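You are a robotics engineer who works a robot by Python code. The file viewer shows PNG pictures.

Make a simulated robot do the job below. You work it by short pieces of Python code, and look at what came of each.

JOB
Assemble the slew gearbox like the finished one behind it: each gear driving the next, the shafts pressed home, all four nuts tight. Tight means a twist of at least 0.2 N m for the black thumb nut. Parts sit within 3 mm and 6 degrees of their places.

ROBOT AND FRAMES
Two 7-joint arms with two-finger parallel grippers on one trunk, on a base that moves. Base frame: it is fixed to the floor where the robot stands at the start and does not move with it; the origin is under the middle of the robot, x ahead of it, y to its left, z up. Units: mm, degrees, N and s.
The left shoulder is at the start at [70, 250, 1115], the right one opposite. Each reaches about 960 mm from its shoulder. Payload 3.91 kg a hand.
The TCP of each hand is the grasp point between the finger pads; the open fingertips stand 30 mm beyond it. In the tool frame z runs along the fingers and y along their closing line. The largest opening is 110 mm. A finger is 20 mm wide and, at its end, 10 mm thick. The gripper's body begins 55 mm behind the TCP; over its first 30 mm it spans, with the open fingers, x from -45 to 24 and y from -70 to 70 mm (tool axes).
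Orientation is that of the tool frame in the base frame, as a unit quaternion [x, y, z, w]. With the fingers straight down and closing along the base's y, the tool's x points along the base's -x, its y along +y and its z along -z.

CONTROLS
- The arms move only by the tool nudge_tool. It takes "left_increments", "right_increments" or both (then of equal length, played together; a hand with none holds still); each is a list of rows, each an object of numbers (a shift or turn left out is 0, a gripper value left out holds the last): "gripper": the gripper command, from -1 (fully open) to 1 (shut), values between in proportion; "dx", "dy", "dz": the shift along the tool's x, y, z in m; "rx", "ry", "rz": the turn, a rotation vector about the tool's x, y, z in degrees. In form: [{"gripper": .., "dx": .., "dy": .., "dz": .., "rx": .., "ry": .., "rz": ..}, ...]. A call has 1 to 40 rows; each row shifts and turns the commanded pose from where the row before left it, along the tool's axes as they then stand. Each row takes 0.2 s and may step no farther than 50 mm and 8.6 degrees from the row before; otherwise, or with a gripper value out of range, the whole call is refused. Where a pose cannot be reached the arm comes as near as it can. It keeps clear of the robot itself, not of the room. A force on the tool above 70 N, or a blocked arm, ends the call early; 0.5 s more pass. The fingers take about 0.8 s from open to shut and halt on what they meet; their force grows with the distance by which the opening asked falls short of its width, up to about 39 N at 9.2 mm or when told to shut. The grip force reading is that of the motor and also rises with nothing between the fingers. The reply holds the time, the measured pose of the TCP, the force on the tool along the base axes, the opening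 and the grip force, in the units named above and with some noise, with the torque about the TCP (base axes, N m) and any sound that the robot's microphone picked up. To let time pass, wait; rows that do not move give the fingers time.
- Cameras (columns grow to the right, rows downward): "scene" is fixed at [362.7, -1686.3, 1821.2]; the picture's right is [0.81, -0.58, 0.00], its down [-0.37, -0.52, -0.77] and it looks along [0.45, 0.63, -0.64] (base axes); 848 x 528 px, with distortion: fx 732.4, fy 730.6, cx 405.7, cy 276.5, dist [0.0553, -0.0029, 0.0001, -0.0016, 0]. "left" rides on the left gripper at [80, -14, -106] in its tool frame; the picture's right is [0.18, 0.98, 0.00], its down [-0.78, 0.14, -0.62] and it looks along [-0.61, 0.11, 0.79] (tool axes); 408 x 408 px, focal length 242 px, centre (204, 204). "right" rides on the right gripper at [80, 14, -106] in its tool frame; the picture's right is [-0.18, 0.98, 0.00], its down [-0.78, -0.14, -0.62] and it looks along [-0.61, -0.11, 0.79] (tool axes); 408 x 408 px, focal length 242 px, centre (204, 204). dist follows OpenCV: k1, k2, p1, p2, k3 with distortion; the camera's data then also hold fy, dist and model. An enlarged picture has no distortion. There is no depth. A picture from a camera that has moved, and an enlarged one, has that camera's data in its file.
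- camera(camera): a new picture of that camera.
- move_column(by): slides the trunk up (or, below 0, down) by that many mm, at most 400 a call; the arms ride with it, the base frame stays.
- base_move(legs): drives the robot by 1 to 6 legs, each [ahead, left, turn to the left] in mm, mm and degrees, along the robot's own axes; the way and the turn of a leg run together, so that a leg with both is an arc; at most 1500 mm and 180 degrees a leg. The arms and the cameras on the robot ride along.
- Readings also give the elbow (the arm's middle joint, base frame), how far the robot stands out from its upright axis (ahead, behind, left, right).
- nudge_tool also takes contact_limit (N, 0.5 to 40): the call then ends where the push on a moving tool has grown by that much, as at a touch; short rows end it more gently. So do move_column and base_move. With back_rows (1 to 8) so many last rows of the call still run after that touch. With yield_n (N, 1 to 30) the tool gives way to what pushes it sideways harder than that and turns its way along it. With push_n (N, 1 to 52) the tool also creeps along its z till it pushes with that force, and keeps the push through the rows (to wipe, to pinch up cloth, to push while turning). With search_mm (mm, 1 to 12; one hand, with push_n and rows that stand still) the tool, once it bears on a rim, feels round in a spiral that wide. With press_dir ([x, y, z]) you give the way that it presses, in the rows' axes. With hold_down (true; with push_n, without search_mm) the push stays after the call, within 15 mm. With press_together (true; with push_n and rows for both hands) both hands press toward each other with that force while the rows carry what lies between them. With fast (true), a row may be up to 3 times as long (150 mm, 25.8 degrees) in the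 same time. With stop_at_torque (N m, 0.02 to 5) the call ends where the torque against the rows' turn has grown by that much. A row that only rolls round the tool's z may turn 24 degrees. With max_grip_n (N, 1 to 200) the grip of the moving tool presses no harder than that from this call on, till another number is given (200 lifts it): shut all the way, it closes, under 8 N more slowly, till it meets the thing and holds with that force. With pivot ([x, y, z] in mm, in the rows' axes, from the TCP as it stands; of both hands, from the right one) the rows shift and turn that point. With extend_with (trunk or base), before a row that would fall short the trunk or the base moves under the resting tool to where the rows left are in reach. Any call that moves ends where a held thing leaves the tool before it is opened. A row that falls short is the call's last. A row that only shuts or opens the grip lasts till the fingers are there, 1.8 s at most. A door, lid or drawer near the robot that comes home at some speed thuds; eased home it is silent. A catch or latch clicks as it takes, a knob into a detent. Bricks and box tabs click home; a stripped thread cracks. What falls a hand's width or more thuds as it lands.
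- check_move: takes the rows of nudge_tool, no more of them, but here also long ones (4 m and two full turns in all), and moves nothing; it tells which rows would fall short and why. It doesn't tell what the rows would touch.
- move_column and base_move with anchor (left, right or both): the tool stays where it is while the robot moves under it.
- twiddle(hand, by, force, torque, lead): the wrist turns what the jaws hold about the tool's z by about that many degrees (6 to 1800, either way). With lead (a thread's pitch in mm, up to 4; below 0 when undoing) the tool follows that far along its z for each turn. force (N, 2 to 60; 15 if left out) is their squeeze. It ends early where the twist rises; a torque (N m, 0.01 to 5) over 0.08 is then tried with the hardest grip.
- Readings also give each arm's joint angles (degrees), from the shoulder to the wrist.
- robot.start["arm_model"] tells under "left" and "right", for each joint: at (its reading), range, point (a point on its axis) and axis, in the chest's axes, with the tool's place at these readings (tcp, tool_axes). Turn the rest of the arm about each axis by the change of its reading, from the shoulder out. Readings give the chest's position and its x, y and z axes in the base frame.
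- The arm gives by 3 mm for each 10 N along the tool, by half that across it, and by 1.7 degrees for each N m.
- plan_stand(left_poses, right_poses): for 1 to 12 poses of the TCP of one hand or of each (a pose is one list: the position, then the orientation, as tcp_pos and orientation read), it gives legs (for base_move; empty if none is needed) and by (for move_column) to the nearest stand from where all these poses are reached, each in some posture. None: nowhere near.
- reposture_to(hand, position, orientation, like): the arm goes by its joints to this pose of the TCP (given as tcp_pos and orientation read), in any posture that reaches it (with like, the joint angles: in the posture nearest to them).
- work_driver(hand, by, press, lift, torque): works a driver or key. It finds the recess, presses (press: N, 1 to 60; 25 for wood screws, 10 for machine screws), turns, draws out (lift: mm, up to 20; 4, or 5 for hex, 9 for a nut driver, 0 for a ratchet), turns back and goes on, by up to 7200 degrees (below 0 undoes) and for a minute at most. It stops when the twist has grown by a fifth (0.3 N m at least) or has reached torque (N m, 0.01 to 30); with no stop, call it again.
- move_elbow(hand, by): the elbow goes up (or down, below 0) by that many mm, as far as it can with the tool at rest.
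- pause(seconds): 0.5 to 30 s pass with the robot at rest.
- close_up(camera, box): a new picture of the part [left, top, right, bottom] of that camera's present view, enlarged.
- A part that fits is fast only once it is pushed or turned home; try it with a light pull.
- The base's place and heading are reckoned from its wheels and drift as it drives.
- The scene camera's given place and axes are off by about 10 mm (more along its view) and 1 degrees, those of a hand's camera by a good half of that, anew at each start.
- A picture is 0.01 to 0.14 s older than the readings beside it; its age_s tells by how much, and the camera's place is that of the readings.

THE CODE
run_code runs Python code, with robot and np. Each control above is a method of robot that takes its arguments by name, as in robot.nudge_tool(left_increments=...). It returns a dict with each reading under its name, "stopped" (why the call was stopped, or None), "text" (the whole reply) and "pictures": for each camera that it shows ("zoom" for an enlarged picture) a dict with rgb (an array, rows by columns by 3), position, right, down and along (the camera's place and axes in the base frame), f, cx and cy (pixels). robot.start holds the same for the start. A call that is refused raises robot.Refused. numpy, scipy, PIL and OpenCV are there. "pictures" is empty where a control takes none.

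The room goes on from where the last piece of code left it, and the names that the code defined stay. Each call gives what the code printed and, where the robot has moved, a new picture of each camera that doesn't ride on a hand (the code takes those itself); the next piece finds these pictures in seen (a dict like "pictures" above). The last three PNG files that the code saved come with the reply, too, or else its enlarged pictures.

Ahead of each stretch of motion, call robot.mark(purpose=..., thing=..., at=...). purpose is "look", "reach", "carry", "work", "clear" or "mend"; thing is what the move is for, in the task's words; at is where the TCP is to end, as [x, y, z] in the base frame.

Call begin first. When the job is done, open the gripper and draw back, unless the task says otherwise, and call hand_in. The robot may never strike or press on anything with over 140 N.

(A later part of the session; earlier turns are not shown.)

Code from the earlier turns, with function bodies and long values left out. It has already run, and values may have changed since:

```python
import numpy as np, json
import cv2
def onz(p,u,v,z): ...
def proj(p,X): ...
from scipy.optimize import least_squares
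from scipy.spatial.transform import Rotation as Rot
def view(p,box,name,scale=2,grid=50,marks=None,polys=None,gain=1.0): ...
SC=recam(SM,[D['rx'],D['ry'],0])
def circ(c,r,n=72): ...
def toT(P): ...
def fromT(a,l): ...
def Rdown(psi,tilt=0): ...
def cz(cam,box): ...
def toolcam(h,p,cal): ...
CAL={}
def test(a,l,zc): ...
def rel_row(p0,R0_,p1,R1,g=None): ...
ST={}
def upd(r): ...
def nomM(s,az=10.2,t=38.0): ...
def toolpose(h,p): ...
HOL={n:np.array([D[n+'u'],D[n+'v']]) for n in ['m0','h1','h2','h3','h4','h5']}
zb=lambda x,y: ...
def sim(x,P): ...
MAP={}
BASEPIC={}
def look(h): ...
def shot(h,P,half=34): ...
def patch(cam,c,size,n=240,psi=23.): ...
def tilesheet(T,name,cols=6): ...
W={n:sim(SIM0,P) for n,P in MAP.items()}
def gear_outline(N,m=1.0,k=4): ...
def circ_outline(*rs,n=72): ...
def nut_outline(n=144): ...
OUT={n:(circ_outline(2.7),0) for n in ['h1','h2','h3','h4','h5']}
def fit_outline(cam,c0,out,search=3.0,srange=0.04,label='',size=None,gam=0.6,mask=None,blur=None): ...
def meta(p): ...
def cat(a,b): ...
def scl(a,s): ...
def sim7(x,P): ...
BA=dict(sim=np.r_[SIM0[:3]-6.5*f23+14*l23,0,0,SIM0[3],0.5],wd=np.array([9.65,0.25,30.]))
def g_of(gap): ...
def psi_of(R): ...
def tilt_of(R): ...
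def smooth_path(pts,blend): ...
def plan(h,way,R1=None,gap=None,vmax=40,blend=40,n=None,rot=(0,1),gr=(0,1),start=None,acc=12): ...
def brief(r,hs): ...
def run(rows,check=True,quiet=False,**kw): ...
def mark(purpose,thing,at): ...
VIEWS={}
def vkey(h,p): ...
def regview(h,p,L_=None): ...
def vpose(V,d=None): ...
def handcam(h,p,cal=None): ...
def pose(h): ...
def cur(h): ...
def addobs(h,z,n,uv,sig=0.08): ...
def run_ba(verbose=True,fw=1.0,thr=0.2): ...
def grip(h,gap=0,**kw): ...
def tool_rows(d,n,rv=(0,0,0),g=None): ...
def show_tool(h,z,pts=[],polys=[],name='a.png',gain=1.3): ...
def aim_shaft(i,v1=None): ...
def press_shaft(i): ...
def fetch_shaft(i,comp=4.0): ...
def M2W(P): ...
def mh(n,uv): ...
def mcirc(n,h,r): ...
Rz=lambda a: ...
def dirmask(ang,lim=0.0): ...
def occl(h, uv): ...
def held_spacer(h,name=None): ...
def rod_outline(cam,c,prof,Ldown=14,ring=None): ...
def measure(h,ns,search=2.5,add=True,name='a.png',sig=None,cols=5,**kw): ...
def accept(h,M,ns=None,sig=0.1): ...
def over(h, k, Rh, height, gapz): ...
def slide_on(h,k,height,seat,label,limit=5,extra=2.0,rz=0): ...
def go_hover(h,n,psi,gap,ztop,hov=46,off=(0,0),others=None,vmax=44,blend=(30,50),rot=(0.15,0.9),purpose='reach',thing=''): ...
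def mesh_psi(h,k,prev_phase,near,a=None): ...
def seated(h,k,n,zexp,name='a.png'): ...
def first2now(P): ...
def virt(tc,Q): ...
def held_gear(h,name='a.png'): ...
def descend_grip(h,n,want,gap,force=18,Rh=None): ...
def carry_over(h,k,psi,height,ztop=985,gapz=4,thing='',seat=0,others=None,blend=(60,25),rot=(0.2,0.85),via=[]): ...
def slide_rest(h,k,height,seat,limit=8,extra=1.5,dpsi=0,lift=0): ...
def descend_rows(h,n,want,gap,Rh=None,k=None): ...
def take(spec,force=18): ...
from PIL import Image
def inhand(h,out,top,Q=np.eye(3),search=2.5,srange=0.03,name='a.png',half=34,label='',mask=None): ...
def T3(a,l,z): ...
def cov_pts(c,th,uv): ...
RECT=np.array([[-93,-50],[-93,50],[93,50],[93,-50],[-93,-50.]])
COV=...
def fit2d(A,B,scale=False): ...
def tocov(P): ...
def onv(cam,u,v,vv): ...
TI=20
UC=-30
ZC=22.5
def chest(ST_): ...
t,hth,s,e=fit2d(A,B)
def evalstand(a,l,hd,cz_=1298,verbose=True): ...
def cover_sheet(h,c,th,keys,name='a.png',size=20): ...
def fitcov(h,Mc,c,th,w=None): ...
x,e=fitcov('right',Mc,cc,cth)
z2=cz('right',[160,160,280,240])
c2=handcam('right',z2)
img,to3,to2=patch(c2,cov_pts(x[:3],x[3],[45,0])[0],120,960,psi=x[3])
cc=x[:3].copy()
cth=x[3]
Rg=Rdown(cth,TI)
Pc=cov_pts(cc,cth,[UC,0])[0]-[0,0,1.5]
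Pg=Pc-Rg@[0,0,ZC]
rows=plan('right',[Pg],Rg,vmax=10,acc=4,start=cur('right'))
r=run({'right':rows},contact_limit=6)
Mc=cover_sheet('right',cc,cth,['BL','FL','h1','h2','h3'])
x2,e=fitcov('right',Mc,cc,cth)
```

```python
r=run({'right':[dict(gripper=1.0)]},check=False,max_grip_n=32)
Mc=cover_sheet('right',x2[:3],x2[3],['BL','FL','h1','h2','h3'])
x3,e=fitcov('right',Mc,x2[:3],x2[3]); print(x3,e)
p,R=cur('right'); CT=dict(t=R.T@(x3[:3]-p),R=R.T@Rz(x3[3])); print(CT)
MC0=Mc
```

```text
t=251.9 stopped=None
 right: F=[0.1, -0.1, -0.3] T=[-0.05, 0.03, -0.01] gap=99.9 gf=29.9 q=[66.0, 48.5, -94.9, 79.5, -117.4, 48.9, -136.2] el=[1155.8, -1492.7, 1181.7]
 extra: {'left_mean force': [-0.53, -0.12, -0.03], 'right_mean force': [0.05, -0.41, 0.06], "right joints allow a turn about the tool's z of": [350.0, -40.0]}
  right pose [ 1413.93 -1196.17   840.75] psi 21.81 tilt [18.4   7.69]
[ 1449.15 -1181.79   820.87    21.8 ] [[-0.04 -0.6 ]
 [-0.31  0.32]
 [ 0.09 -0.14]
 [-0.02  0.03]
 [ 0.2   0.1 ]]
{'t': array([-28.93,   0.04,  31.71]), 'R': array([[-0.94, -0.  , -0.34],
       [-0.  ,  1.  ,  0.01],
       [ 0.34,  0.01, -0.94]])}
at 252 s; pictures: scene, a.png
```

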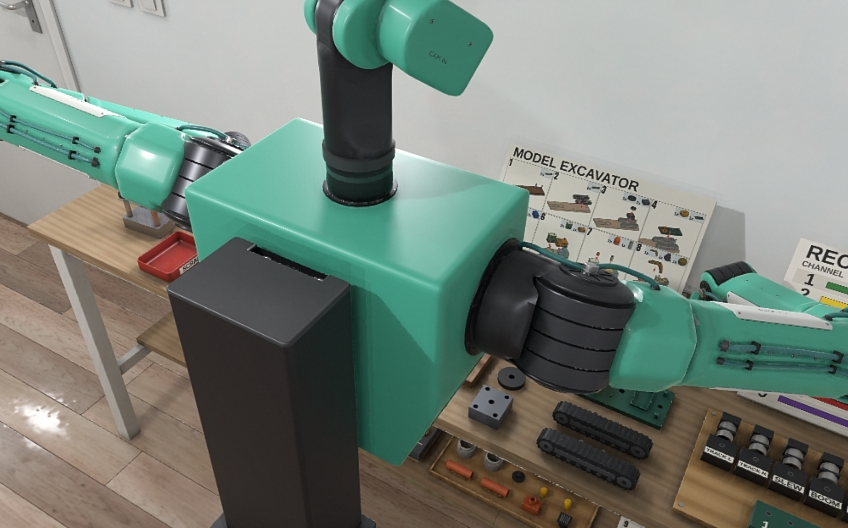

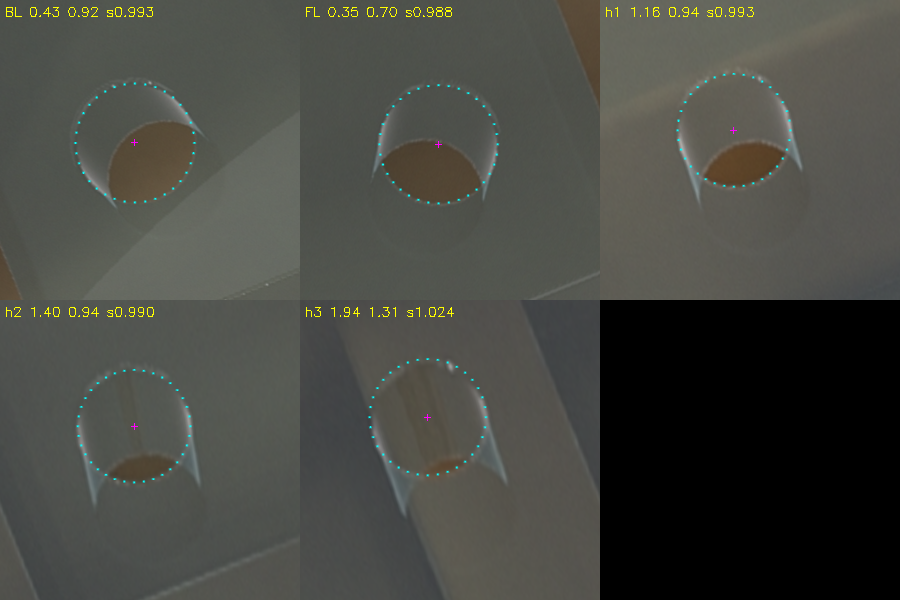

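```python
hcen=np.r_[t,880.3]
Rp=Rdown(hth,TI); Pp=hcen-Rp@CT['t']; print('place',Pp,toT(Pp))
ox,oy,oh=ST['robot x, y, heading']; NB=np.r_[fromT(157,-900),0]; NH=38.0
def back2now(P): return np.array([ox,oy,0])+Rz(oh-NH)@(P-NB)
Pt=back2now(np.r_[Pp[:2],968]); Rt=Rz(oh-NH)@Rp; print(Pt,toT(Pt),psi_of(Rt))
p,R=pose('right'); e=Rz(cth)@[1,0,0]
way=[p+[0,0,45],np.r_[(p-e*185)[:2],972],Pt]
rows=plan('right',way,Rt,blend=[28,70],rot=(0.27,1.0),vmax=40,acc=7)
# clearance of the cover's corners to the posters along the way
pp,RR=p.copy(),R.copy(); mn=1e9
for row in rows:
    pp=pp+RR@np.array([row['dx'],row['dy'],row['dz']])*1000; RR=RR@Rot.from_rotvec([row['rx'],row['ry'],row['rz']],degrees=True).as_matrix()
    C=np.array([tocov(pp+RR@(CT['t']+CT['R']@np.r_[q,0])) for q in RECT[:4]])
    d=[max(c[1]+75,(-116+0.62*(c[2]-800)-c[0])*0.85) for c in C]+[max(74-c[1],(-74+0.62*(c[2]-800)-c[0])*0.85) for c in C]
    print(np.round(tocov(pp)),round(psi_of(RR)),round(min(d)),np.round(C[:,2].min()),end=' | ')
print(); print(robot.check_move(right_increments=rows)['text'])
```

```text
place [ 796.64 -444.09  900.21] [ 559.79 -720.06]
[1022.53 -892.11  968.  ] [  592.67 -1220.72] -80.48422437052298
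[-38.   0. 846.] 22 24 826.0 | [-38.   0. 857.] 22 24 837.0 | [-41.   0. 873.] 22 24 853.0 | [-53.   0. 890.] 22 24 871.0 | [-76.   0. 903.] 22 24 883.0 | [-104.    0.  916.] 22 24 896.0 | [-132.    0.  929.] 22 24 909.0 | [-160.    0.  942.] 22 25 922.0 | [-187.    4.  955.] 18 23 935.0 | [-212.   19.  965.] 13 54 945.0 | [-228.   45.  970.] 8 77 950.0 | [-235.   75.  971.] 1 92 951.0 | [-239.  105.  971.] -6 102 951.0 | [-244.  135.  971.] -14 109 951.0 | [-248.  166.  970.] -22 118 950.0 | [-253.  196.  970.] -30 129 950.0 | [-258.  227.  970.] -39 143 950.0 | [-262.  257.  970.] -47 158 949.0 | [-267.  288.  969.] -54 175 949.0 | [-271.  318.  969.] -61 191 949.0 | [-276.  348.  969.] -68 207 948.0 | [-280.  375.  968.] -73 207 948.0 | [-283.  396.  968.] -76 207 948.0 | [-285.  412.  968.] -79 207 948.0 | [-287.  423.  968.] -80 208 948.0 | [-288.  428.  968.] -80 208 948.0 | 
every row is in reach
at 252 s; pictures: scene
```

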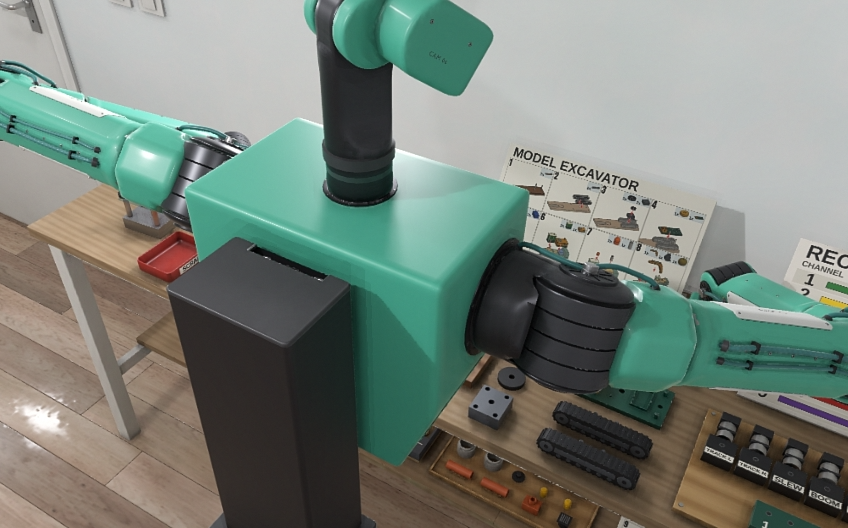

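```python
mark('carry','clear cover',Pp)
r=run({'right':rows},check=False)
def cover_tool(keys,name='a.png'):
    # holes measured in the tool frame, in the plane in which the cover was gripped
    T=[];out={}; QQ=CT['R']
    for k in keys:
        P=CT['t']+QQ@np.r_[COV[k],0]; uv=proj(toolcam('right',BASEPIC['right'],CAL['right']),P); u,v=np.clip(np.round(uv),34,374)
        z=cz('right',[u-34,v-34,u+34,v+34]); c=virt(toolcam('right',z,CAL['right']),QQ)
        o=fit_outline(c,QQ.T@P,(circ_outline(3.65 if k[0] in 'FB' else 3.35),0),search=2.5,srange=0.05,label=k); o['z']=z; o['d']=o['c']-QQ.T@P; out[k]=o; T.append(o['vis'])
    tilesheet(T,name,min(3,len(T))); return out
Mt=cover_tool(['BL','FL','h1','h2','h3'])
for k,o in Mt.items(): print(k,o['d'])
Image.fromarray(BASEPIC['right']['rgb']).resize((816,816),Image.LANCZOS).save('b.png')
```

```text
t=257.5 stopped=None
 right: F=[-0.2, 0.2, -1.1] T=[0.07, 0.0, 0.03] gap=99.2 gf=29.4 q=[77.4, 0.5, -99.6, 93.3, -97.1, 100.2, 18.3] el=[1164.1, -1163.3, 1209.3]
 extra: {"right joints allow a turn about the tool's z of": [150.0, -190.0]}
  right pose [1022.03 -891.28  965.65] psi -80.44 tilt [  3.21 -19.77]
BL [-0.46 -0.57  0.  ]
FL [-0.32  0.44  0.  ]
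h1 [0.29 0.44 0.  ]
h2 [-0.12  0.02  0.  ]
h3 [-0.15  0.02  0.  ]
at 258 s; pictures: scene, a.png, b.png
```

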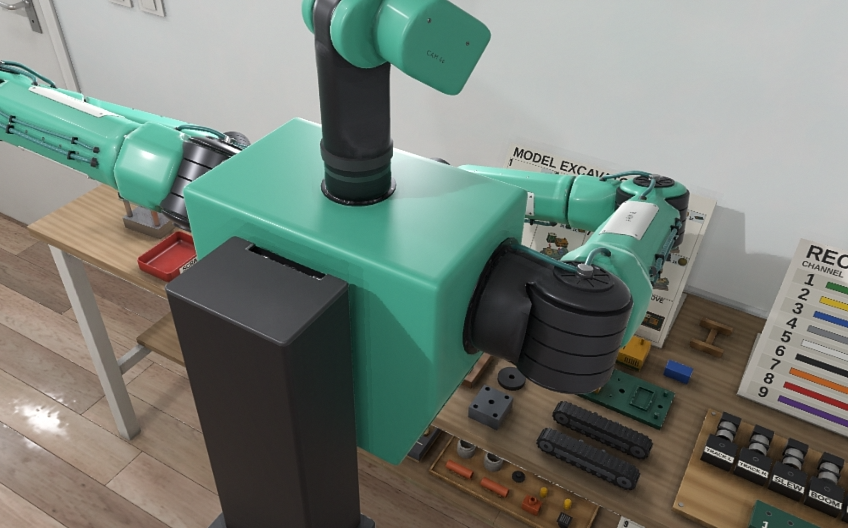

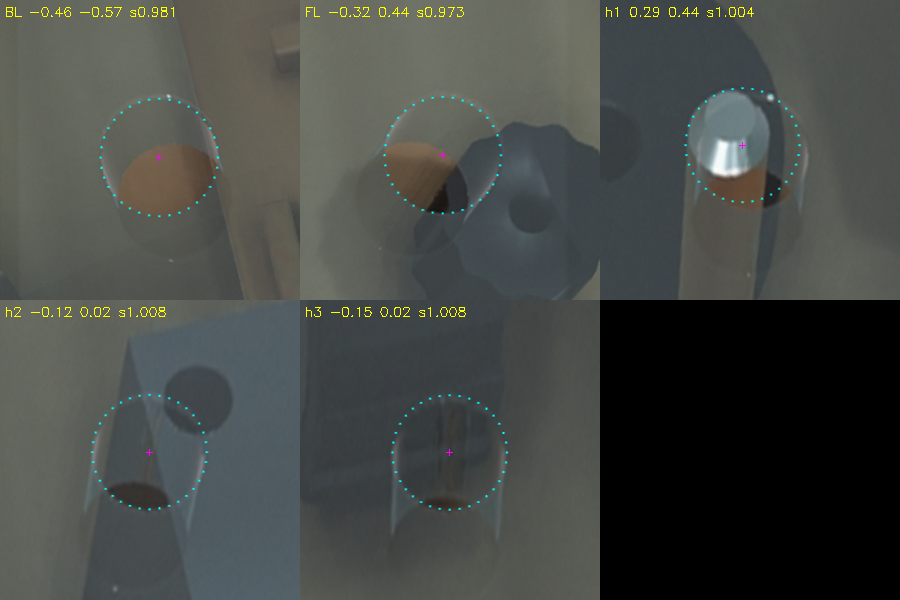

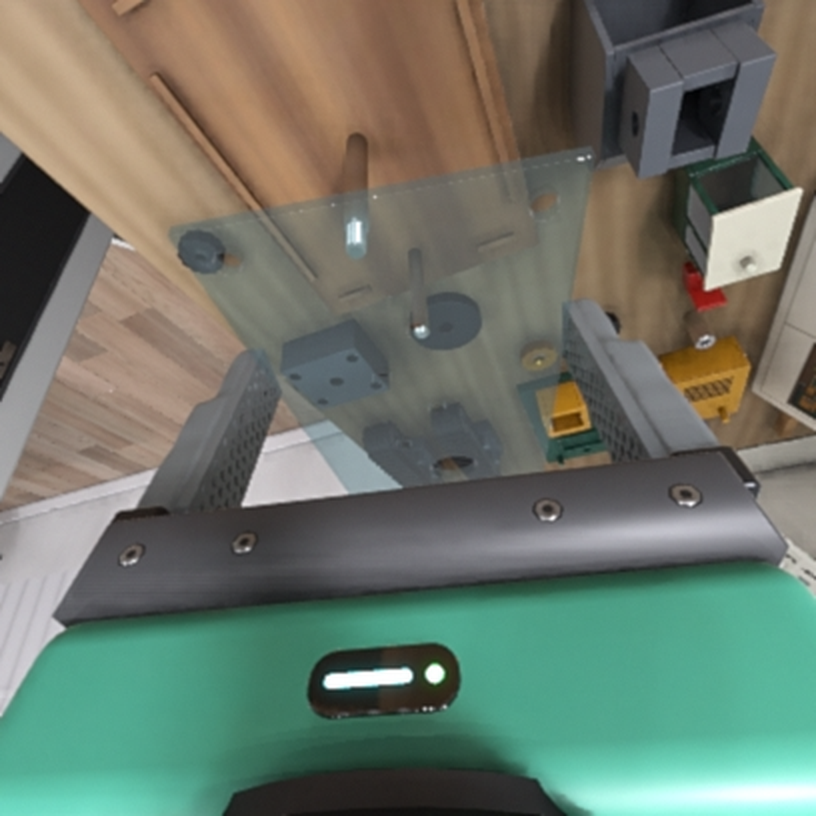

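```python
ox,oy,oh=ST['robot x, y, heading']; d=Rz(-oh)@(NB-[ox,oy,0]); dth=NH-oh; hh=np.radians(dth)/2
leg=Rz(-dth/2)@d*hh/np.sin(hh); print(d,leg,dth)
r=upd(robot.base_move(legs=[[float(leg[0]),float(leg[1]),float(dth)]])); print(brief(r,['left','right']),r['robot x, y, heading'],r['chest position'])
pr_=look('right'); pl_=look('left')
print(cur('right')[0],Pp,psi_of(cur('right')[1]))
cam=handcam('right',pr_)
view(pr_,[0,0,408,408],'b.png',3,grid=50,marks=[proj(cam,W[n]) for n in('stFL','stBL','stBR','stFR','t1','t2','t3','t4')]);
```

```text
[ -0.6  389.52   0.  ] [ 50.73 387.34   0.  ] 15.100000000000001
t=260.5 stopped=None
 left: F=[0.7, 0.4, -1.0] T=[-0.03, -0.01, 0.01] gap=24.5 gf=16.3 q=[47.7, 97.7, -77.9, 131.4, -107.0, 64.1, 35.2] el=[138.2, -225.5, 1323.9]
 right: F=[-0.2, 0.3, -1.1] T=[0.0, 0.02, 0.0] gap=99.2 gf=29.0 q=[77.5, 0.4, -99.7, 93.3, -97.2, 100.3, 18.4] el=[1001.9, -669.7, 1208.7] [495.7, -765.1, 37.7] [497.2, -760.9, 1297.4]
[ 798.16 -444.16  965.44] [ 796.64 -444.09  900.21] -65.7270581002763
at 260 s; pictures: scene, b.png
```

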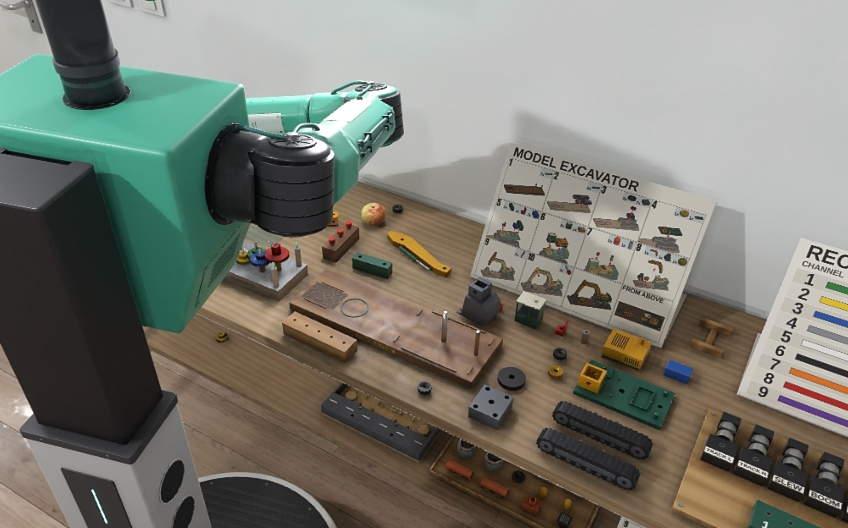

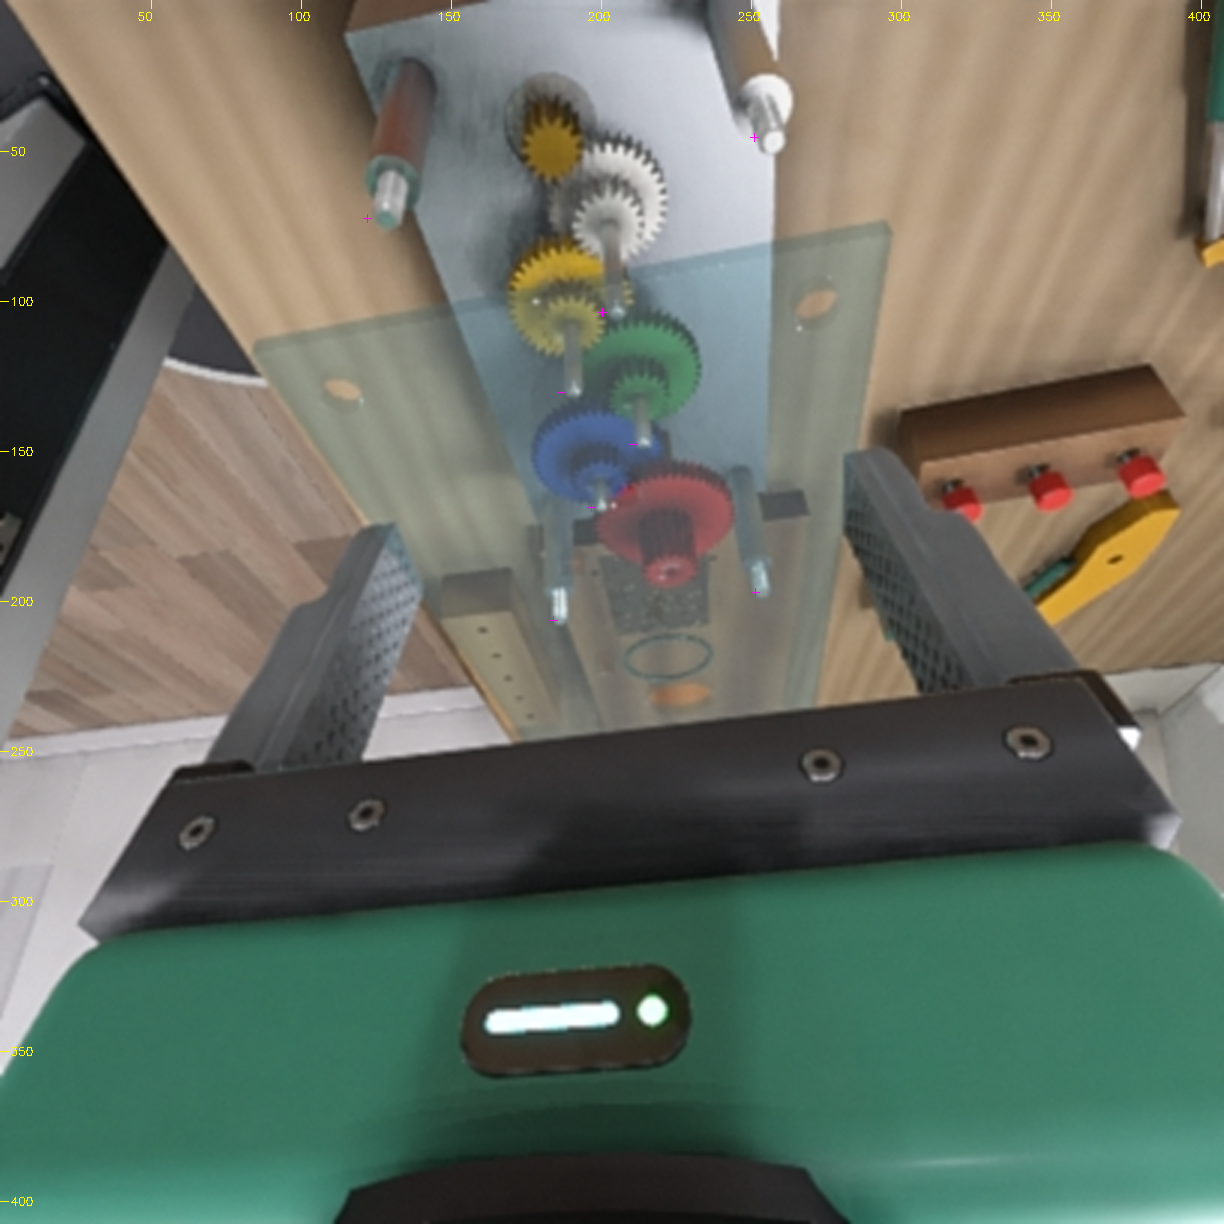

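```python
W0={k:v.copy() for k,v in W.items()}
def shiftW(dx,dy,dz,dyaw,c=None):
    c=np.r_[hcen[:2],0] if c is None else c
    for k in W: W[k]=Rz(dyaw)@(W[k]-c)+c+[dx,dy,dz]
d0=np.mean([onz(cam,*uv,W[n][2])-W[n] for n,uv in(('stFL',(129.3,72.5)),('stBL',(256.8,46.5)))],0); print(d0)
shiftW(d0[0],d0[1],0,0)
M=measure('right',['stFL','stBL','stBR','stFR','t1','t2','t3','t4','mtop'],add=False,search=2.5)
for n,o in M.items(): print(n,o['d'],round(o['scale'],3))
```

```text
[4.06 0.57 0.  ]
stFL [-0.31  0.    0.  ] 0.974
stBL [ 0.13 -0.49  0.  ] 0.977
stBR [-0.67 -1.44  0.  ] 0.979
stFR [-1.31 -0.82  0.  ] 0.987
t1 [-0.39 -0.15  0.  ] 1.01
t2 [-0.44 -0.34  0.  ] 1.01
t3 [-0.54 -0.45  0.  ] 1.006
t4 [-0.71 -0.76  0.  ] 0.997
mtop [0.2  0.19 0.  ] 0.998
at 260 s; pictures: a.png
```

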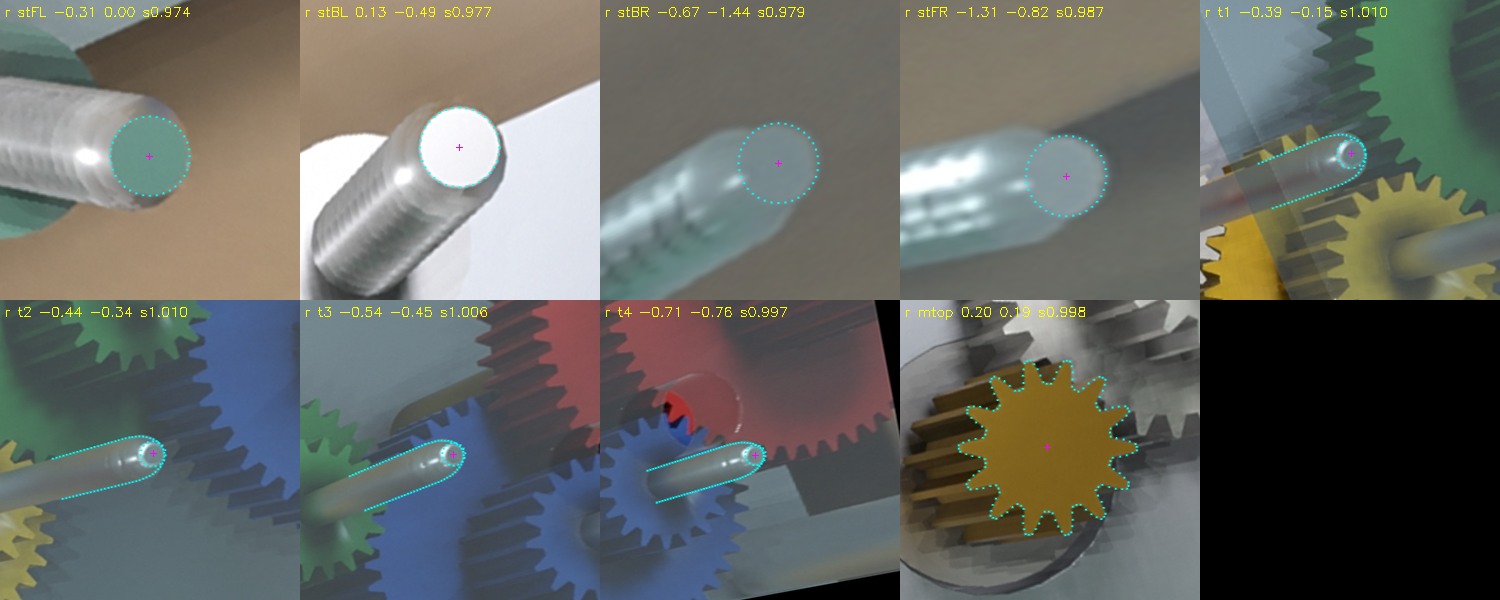

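```python
def localise(h,M,sp=(0.6,0.6,0.6,0.12,0.12,0.12),apply=True,sig=0.06,verbose=True):
    V=VIEWS[vkey(h,BASEPIC[h])]; tcs={n:toolcam(h,o['z'],CAL[h]) for n,o in M.items()}
    def res(d,raw=False):
        t_,R_=vpose(V,d); E=[]
        for n,o in M.items():
            c=tcs[n]; X=R_.T@(W[n]-t_); dist=(X-c['position'])@c['along']; e=(proj(c,X)-o['uv'])*dist/c['f']; E.append(e if raw else e/(sig+0.0002*dist))
        return np.array(E) if raw else np.r_[np.ravel(E),d/np.array(sp)]
    s=least_squares(res,np.full(6,1e-6),loss='soft_l1',f_scale=2)
    if apply:
        V['d']=s.x
        for o in M.values(): regview(h,o['z'])
    if verbose: print('view d',s.x,'sd',np.sqrt(np.diag(np.linalg.inv(s.jac.T@s.jac))),'max res',np.abs(res(s.x,True)).max().round(2))
    return s.x
d=localise('right',M,sp=(5,5,0.6,0.12,0.12,1.0),apply=False)
V=VIEWS[vkey('right',BASEPIC['right'])]; ta,Ra=vpose(V,np.zeros(6)); tb,Rb=vpose(V,d)
# the housing frame moved into this stand: take the level part of the correction
yaw=-d[5]; c_old=np.mean([W[n] for n in M],0); c_new=ta+Ra@Rb.T@(c_old-tb); print(yaw,c_new-c_old)
shiftW(*(c_new-c_old)[:2],0.5*(c_new-c_old)[2],yaw,np.r_[c_old[:2],0])
d=localise('right',M)
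def housing():
    A=np.array([COV[k] for k in('FL','BL','BR','FR','h1','h2','h3','h4')]); B=np.array([W[n][:2] for n in('stFL','stBL','stBR','stFR','t1','t2','t3','t4')])
    t,th,s,e=fit2d(A,B); return t,th
print(housing())
Mt=cover_tool(['BL','FL','h1','h2','h3'])
for k,o in Mt.items(): print(k,o['d'])
```

```text
view d [ 0.63  0.14 -0.37 -0.05  0.15  0.42] sd [0.13 0.11 0.16 0.07 0.09 0.04] max res 0.35
-0.4232622604835751 [-0.59 -0.14  0.38]
view d [ 0.2   0.07 -0.2  -0.05  0.14  0.  ] sd [0.13 0.1  0.16 0.07 0.09 0.03] max res 0.35
(array([ 815.9 , -478.27]), np.float64(-65.80748663100658))
BL [-0.43 -0.58  0.  ]
FL [-0.34  0.44  0.  ]
h1 [-0.01 -0.38  0.  ]
h2 [-0.36  0.08  0.  ]
h3 [-0.25  0.1   0.  ]
at 260 s; pictures: a.png
```

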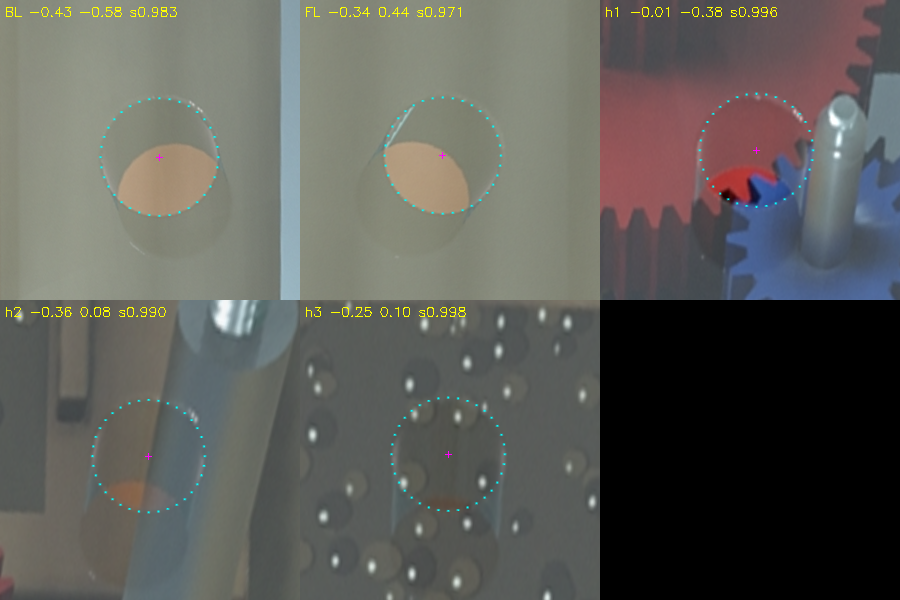

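```python
HR=dict(BL=3.6,FL=3.6,BR=3.6,FR=3.6,h1=3.35,h2=3.35,h3=3.35,h4=3.35,h5=11.0)
def cover_tool(keys,name='a.png',search=1.5):
    T=[];out={}; QQ=CT['R']
    for k in keys:
        P=CT['t']+QQ@np.r_[COV[k],0]; uv=proj(toolcam('right',BASEPIC['right'],CAL['right']),P); u,v=np.clip(np.round(uv),34,374)
        z=cz('right',[u-34,v-34,u+34,v+34]); c=virt(toolcam('right',z,CAL['right']),QQ)
        o=fit_outline(c,QQ.T@P,(circ_outline(HR[k]),0),search=search,srange=0.04,label=k); o['z']=z; o['d']=o['c']-QQ.T@P; out[k]=o; T.append(o['vis'])
    tilesheet(T,name,min(4,len(T))); return out
def fit_ct(Ms):
    R0_=Rdown(0,TI).T
    def res(x,raw=False):
        QQ=Rot.from_rotvec(x[3:6],degrees=True).as_matrix()@R0_; E=[]
        for Mt in Ms:
            for k,o in Mt.items():
                c=toolcam('right',o['z'],CAL['right']); X=x[:3]+QQ@np.r_[COV[k],0]; dist=(X-c['position'])@c['along']; E.append((proj(c,X)-o['uv'])*dist/c['f'])
        return np.array(E) if raw else np.r_[np.ravel(E)/0.08/np.sqrt(len(Ms)),x[3:6]/0.4,x[1]/0.5]
    s=least_squares(res,np.r_[CT['t'],0,0,0],loss='soft_l1',f_scale=1.5); x=s.x
    print(x,np.sqrt(np.diag(np.linalg.inv(s.jac.T@s.jac)))); print(res(x,True).T)
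    CT['t']=x[:3]; CT['R']=Rot.from_rotvec(x[3:6],degrees=True).as_matrix()@R0_
Mt=cover_tool(['BL','FL','h1','h2','h3','h4','h5']); fit_ct([Mt])
Mt=cover_tool(['BL','FL','h1','h2','h3','h4','h5']); fit_ct([Mt])
tc=toolcam('right',BASEPIC['right'],CAL['right'])
zz=cz('right',[70,50,320,300]); show_tool('right',zz,polys=[CT['t']+np.c_[RECT,np.zeros(5)]@CT['R'].T],name='b.png');
```

```text
[-29.22   0.11  32.38   0.    -0.31  -0.18] [0.1  0.04 0.14 0.16 0.07 0.05]
[[-0.02 -0.08  0.12  0.04  0.03 -0.13  0.02]
 [ 0.09  0.09 -0.33 -0.05 -0.03 -0.03  0.09]]
[-29.23   0.12  32.41   0.11  -0.3   -0.17] [0.09 0.04 0.13 0.16 0.07 0.05]
[[ 0.05 -0.02 -0.08  0.06  0.04 -0.14  0.04]
 [ 0.07  0.11 -0.34 -0.04 -0.04 -0.03  0.1 ]]
at 260 s; pictures: a.png, b.png
```

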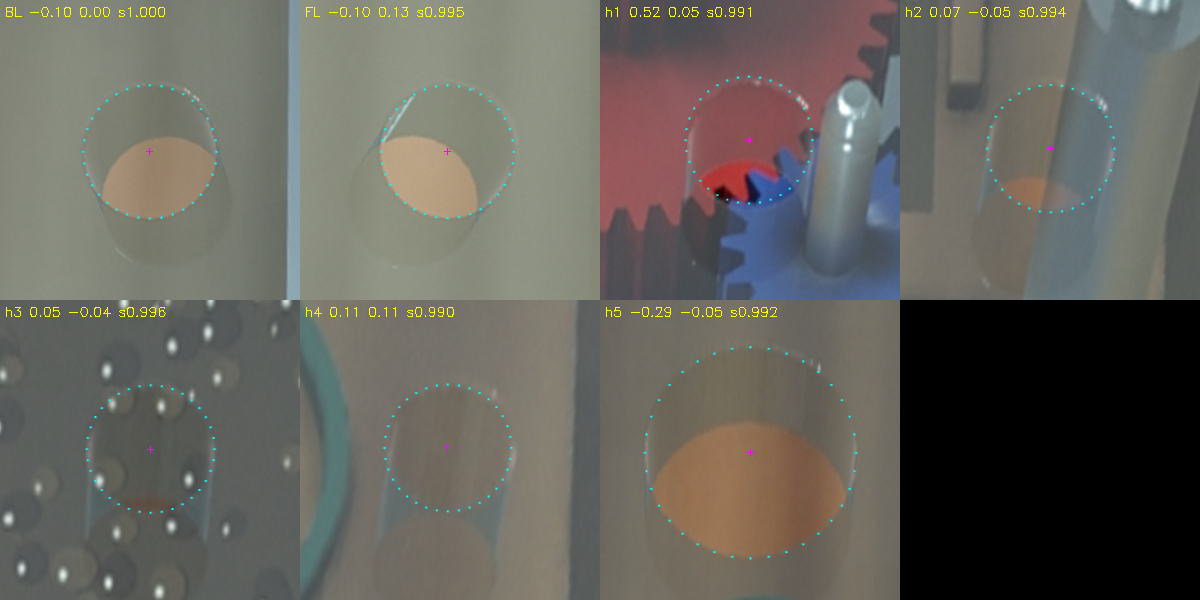

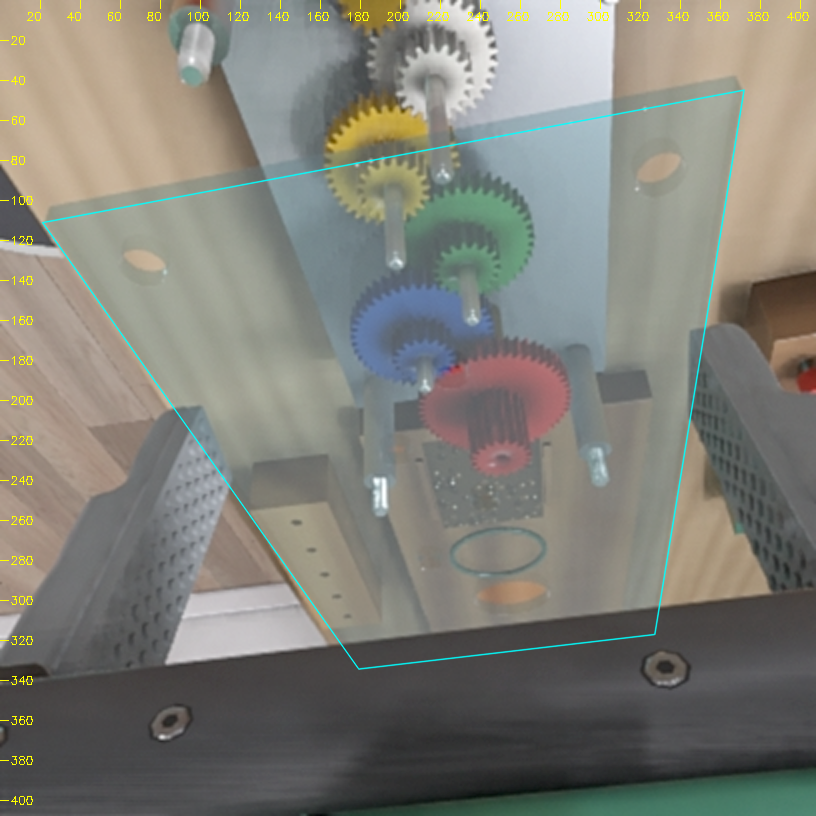

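```python
def cover_target(ztop):
    t,th=housing(); Rt=Rz(th)@CT['R'].T; return np.r_[t,ztop]-Rt@CT['t'],Rt
def cover_err():
    p,R=cur('right'); t,th=housing(); E={}
    for k,n in(('FL','stFL'),('BL','stBL'),('BR','stBR'),('FR','stFR'),('h5','t5')):
        X=p+R@(CT['t']+CT['R']@np.r_[COV[k],0]); E[k]=np.r_[(Rz(-th)@(X-W[n]))[:2],X[2]].round(2)
    return E
Pt,Rt=cover_target(903.0); print(Pt,psi_of(Rt),cover_err())
p,R=cur('right')
mark('carry','clear cover',cover_target(881.3)[0])
rows=plan('right',[np.r_[Pt[:2],p[2]-12],Pt],Rt,blend=10,rot=(0,0.4),vmax=12,acc=4,start=(p,R))
r=run({'right':rows})
M=measure('right',['stFL','stBL','stBR','stFR','t1','t2','t3','t4','mtop'],add=False,search=2.0)
localise('right',M); print(cover_err())
Image.fromarray(BASEPIC['right']['rgb']).resize((816,816),Image.LANCZOS).save('b.png')
```

```text
[ 800.06 -443.25  923.66] -65.98287441492437 {'FL': array([  0.64,  -2.2 , 944.27]), 'BL': array([  0.33,  -2.22, 944.12]), 'BR': array([  0.13,  -1.35, 945.59]), 'FR': array([  0.5 ,  -1.43, 945.74]), 'h5': array([  0.28,  -1.56, 945.39])}
t=261.9 stopped=None
 right: F=[-0.4, 0.7, -1.6] T=[0.0, 0.0, 0.02] gap=99.2 gf=29.6 q=[74.5, 0.2, -102.5, 90.7, -100.6, 96.8, 17.0] el=[995.7, -672.2, 1186.5]
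 extra: {"right joints allow a turn about the tool's z of": [160.0, -190.0]}
  right pose [ 801.24 -444.06  923.44] psi -65.74 tilt [  8.18 -17.68]
view d [-0.75  0.81  1.13 -0.04  0.09 -0.01] sd [0.07 0.1  0.12 0.06 0.08 0.03] max res 0.39
{'FL': array([  0.51,   0.13, 903.98]), 'BL': array([  0.2 ,   0.11, 903.99]), 'BR': array([  0.01,   0.98, 903.71]), 'FR': array([  0.38,   0.9 , 903.7 ]), 'h5': array([  0.16,   0.77, 903.75])}
at 262 s; pictures: scene, a.png, b.png
```

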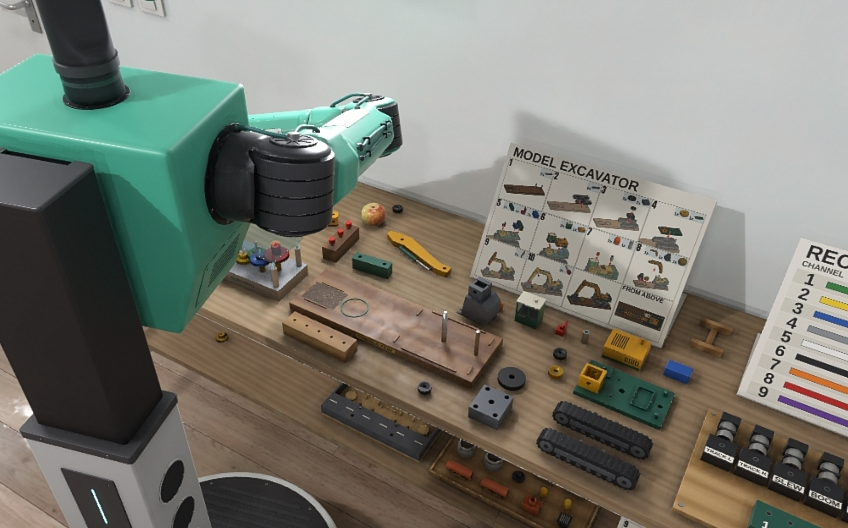

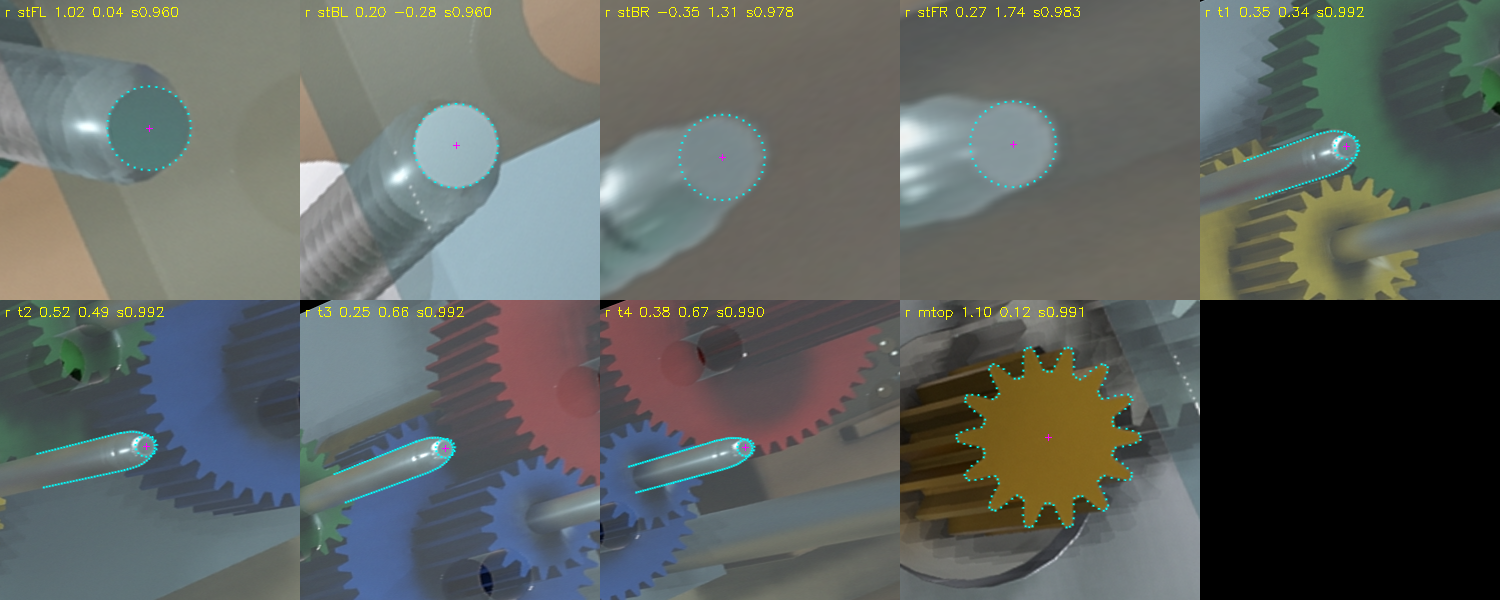

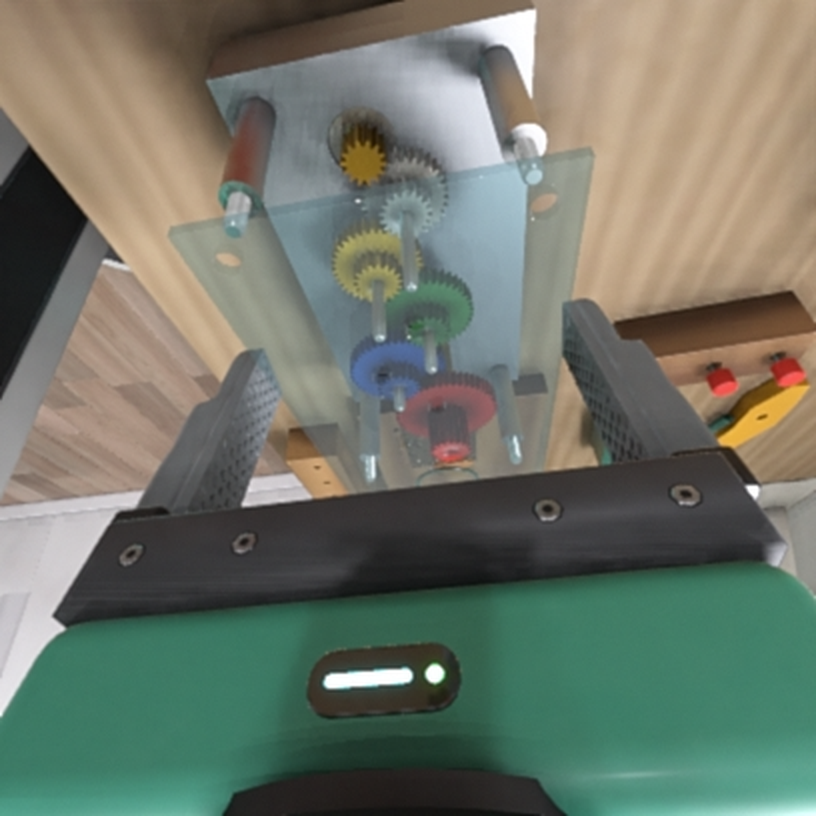

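```python
Pt,Rt=cover_target(880.0); p,R=cur('right')
Rt=Rz(psi_of(Rt)-psi_of(R))@R; t_,th_=housing(); Pt=np.r_[t_,880.0]-Rt@CT['t']
rows=[rel_row(p,R,np.r_[Pt[:2],p[2]-2.5],Rt)]; pp=np.r_[Pt[:2],p[2]-2.5]; n=8
for i in range(n):
    q=pp+[0,0,(Pt[2]-pp[2])/(n-i)]; rows.append(rel_row(pp,Rt,q,Rt)); pp=q
r=run({'right':rows},check=False,contact_limit=6)
M=measure('right',['stFL','stBL','t1','t2','t3','mtop'],add=False,search=2.0)
localise('right',M); print(cover_err())
Image.fromarray(BASEPIC['right']['rgb']).resize((816,816),Image.LANCZOS).save('b.png')
```

```text
t=264.6 stopped=stopped in row 9 (right hand): the force on the tool changed by as much as was asked; the commanded pose now lies on the row's line, as far along as the tool got
 right: F=[-0.4, 0.2, 0.3] T=[-0.07, 0.0, -0.01] gap=99.2 gf=29.8 q=[73.0, -0.3, -103.8, 88.8, -101.9, 95.3, 16.7] el=[991.2, -672.6, 1179.3]
 extra: {"right joints allow a turn about the tool's z of": [160.0, -190.0], 'stopped in row 9 (right hand)': "the force on the tool changed by as much as was asked; the commanded pose now lies on the row's line, as far along as the tool got"}
  right pose [ 799.79 -443.37  902.64] psi -66.25 tilt [  8.12 -17.82]
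view d [ 0.43 -0.01 -0.39 -0.13  0.13 -0.04] sd [0.06 0.1  0.11 0.08 0.1  0.07] max res 0.37
{'FL': array([  0.22,   0.22, 881.55]), 'BL': array([  0.64,   0.2 , 881.55]), 'BR': array([  0.45,  -0.42, 881.73]), 'FR': array([  0.09,  -0.51, 881.74]), 'h5': array([  0.29,  -0.37, 881.7 ])}
at 265 s; pictures: scene, a.png, b.png
```

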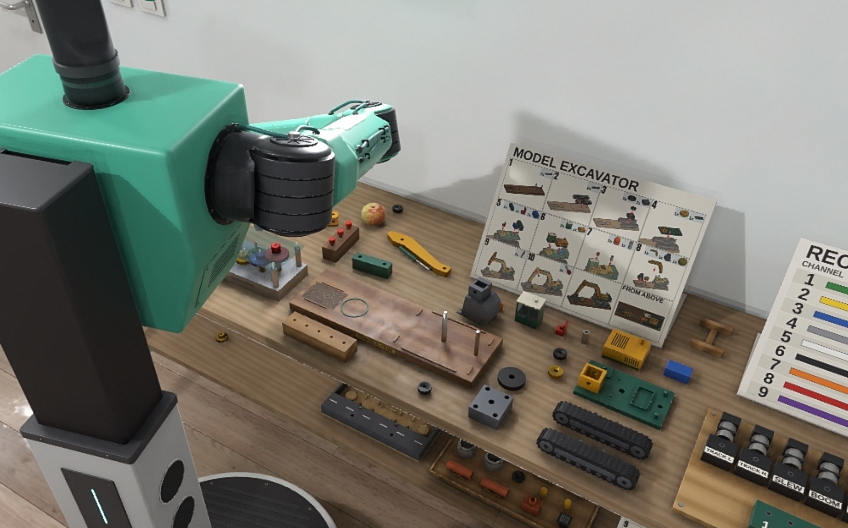

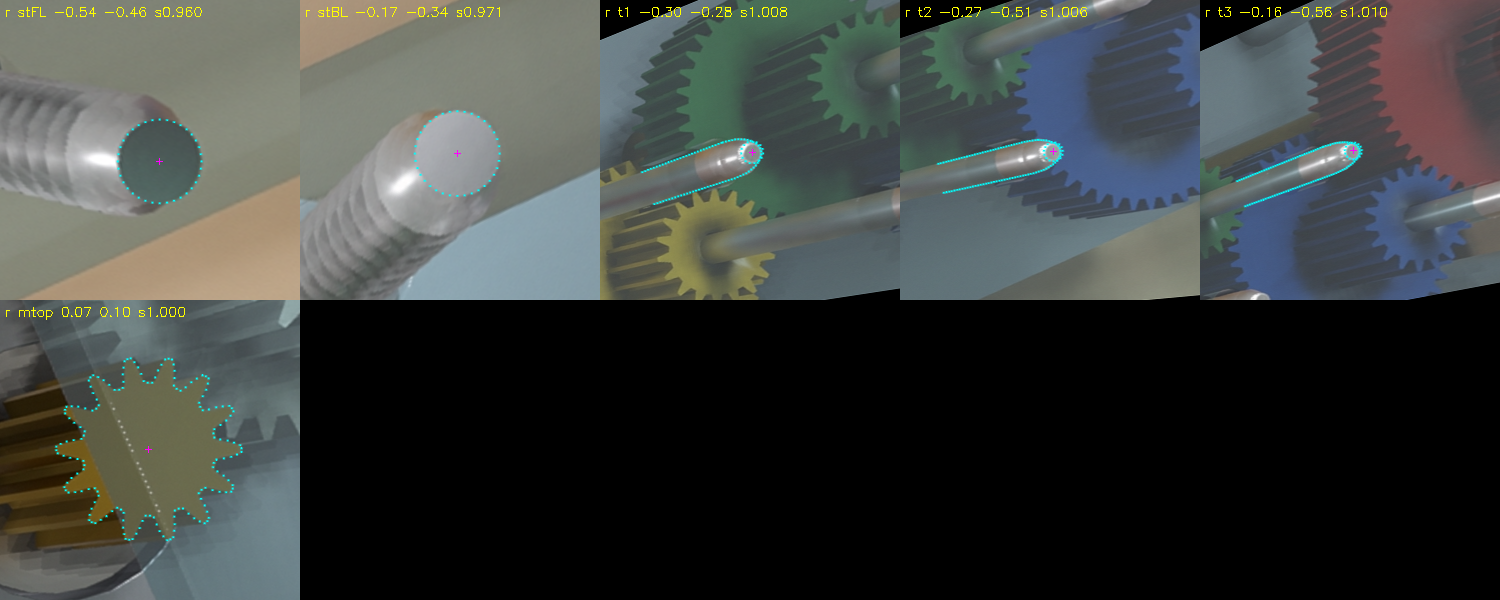

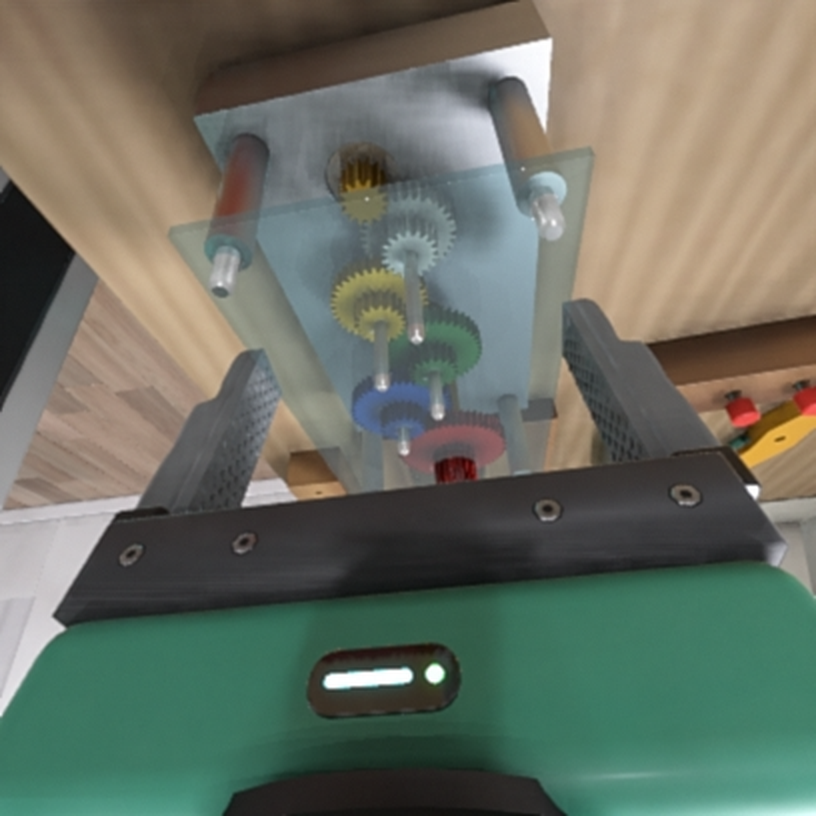

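```python
T=[];PH={}
print(BA['sim'])
for n in('n1','n2','n3','n4'):
    o=fit_outline(SC,MAP[n],OUT[n],search=1.5,label=n); T.append(o['vis']); e=M2W(MAP[n]+100*Rz(o['phase'])@[1,0,0])-M2W(MAP[n]); PH[n]=(np.degrees(np.arctan2(e[1],e[0]))-0.42)%30; print(n,o['phase'],PH[n],W[n],toT(W[n]))
tilesheet(T,'a.png',4)
print({n:W[n] for n in('stFL','stBL','stBR','stFR')}); print(pose('left'),toT(cur('left')[0]),psi_of(cur('left')[1]))
```

```text
[-26.1   -6.03  15.05  -0.03  -0.03   0.01  -1.11]
n1 16.039392081465923 15.633237509317036 [ 762.81 -600.57  812.46] [ 467.5  -850.88]
n2 21.627057647783452 21.22090235692733 [ 905.9  -962.77  812.73] [  457.7 -1240.2]
n3 16.20611356900936 15.799958978428679 [1205.16 -457.17  813.85] [ 930.72 -891.72]
n4 26.780313752815324 26.37415763091475 [ 1171.17 -1045.56   814.06] [  669.54 -1420.06]
{'stFL': array([ 745.78, -419.68,  891.37]), 'stBL': array([ 818.75, -386.82,  891.59]), 'stBR': array([ 885.95, -536.63,  891.67]), 'stFR': array([ 813.06, -569.39,  891.7 ])}
(array([ 468.98, -202.46,  965.79]), array([[ 0.82,  0.57,  0.  ],
       [ 0.57, -0.82, -0.  ],
       [ 0.  ,  0.  , -1.  ]])) [ 352.59 -369.61] -145.28552380850647
at 265 s; pictures: a.png
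```

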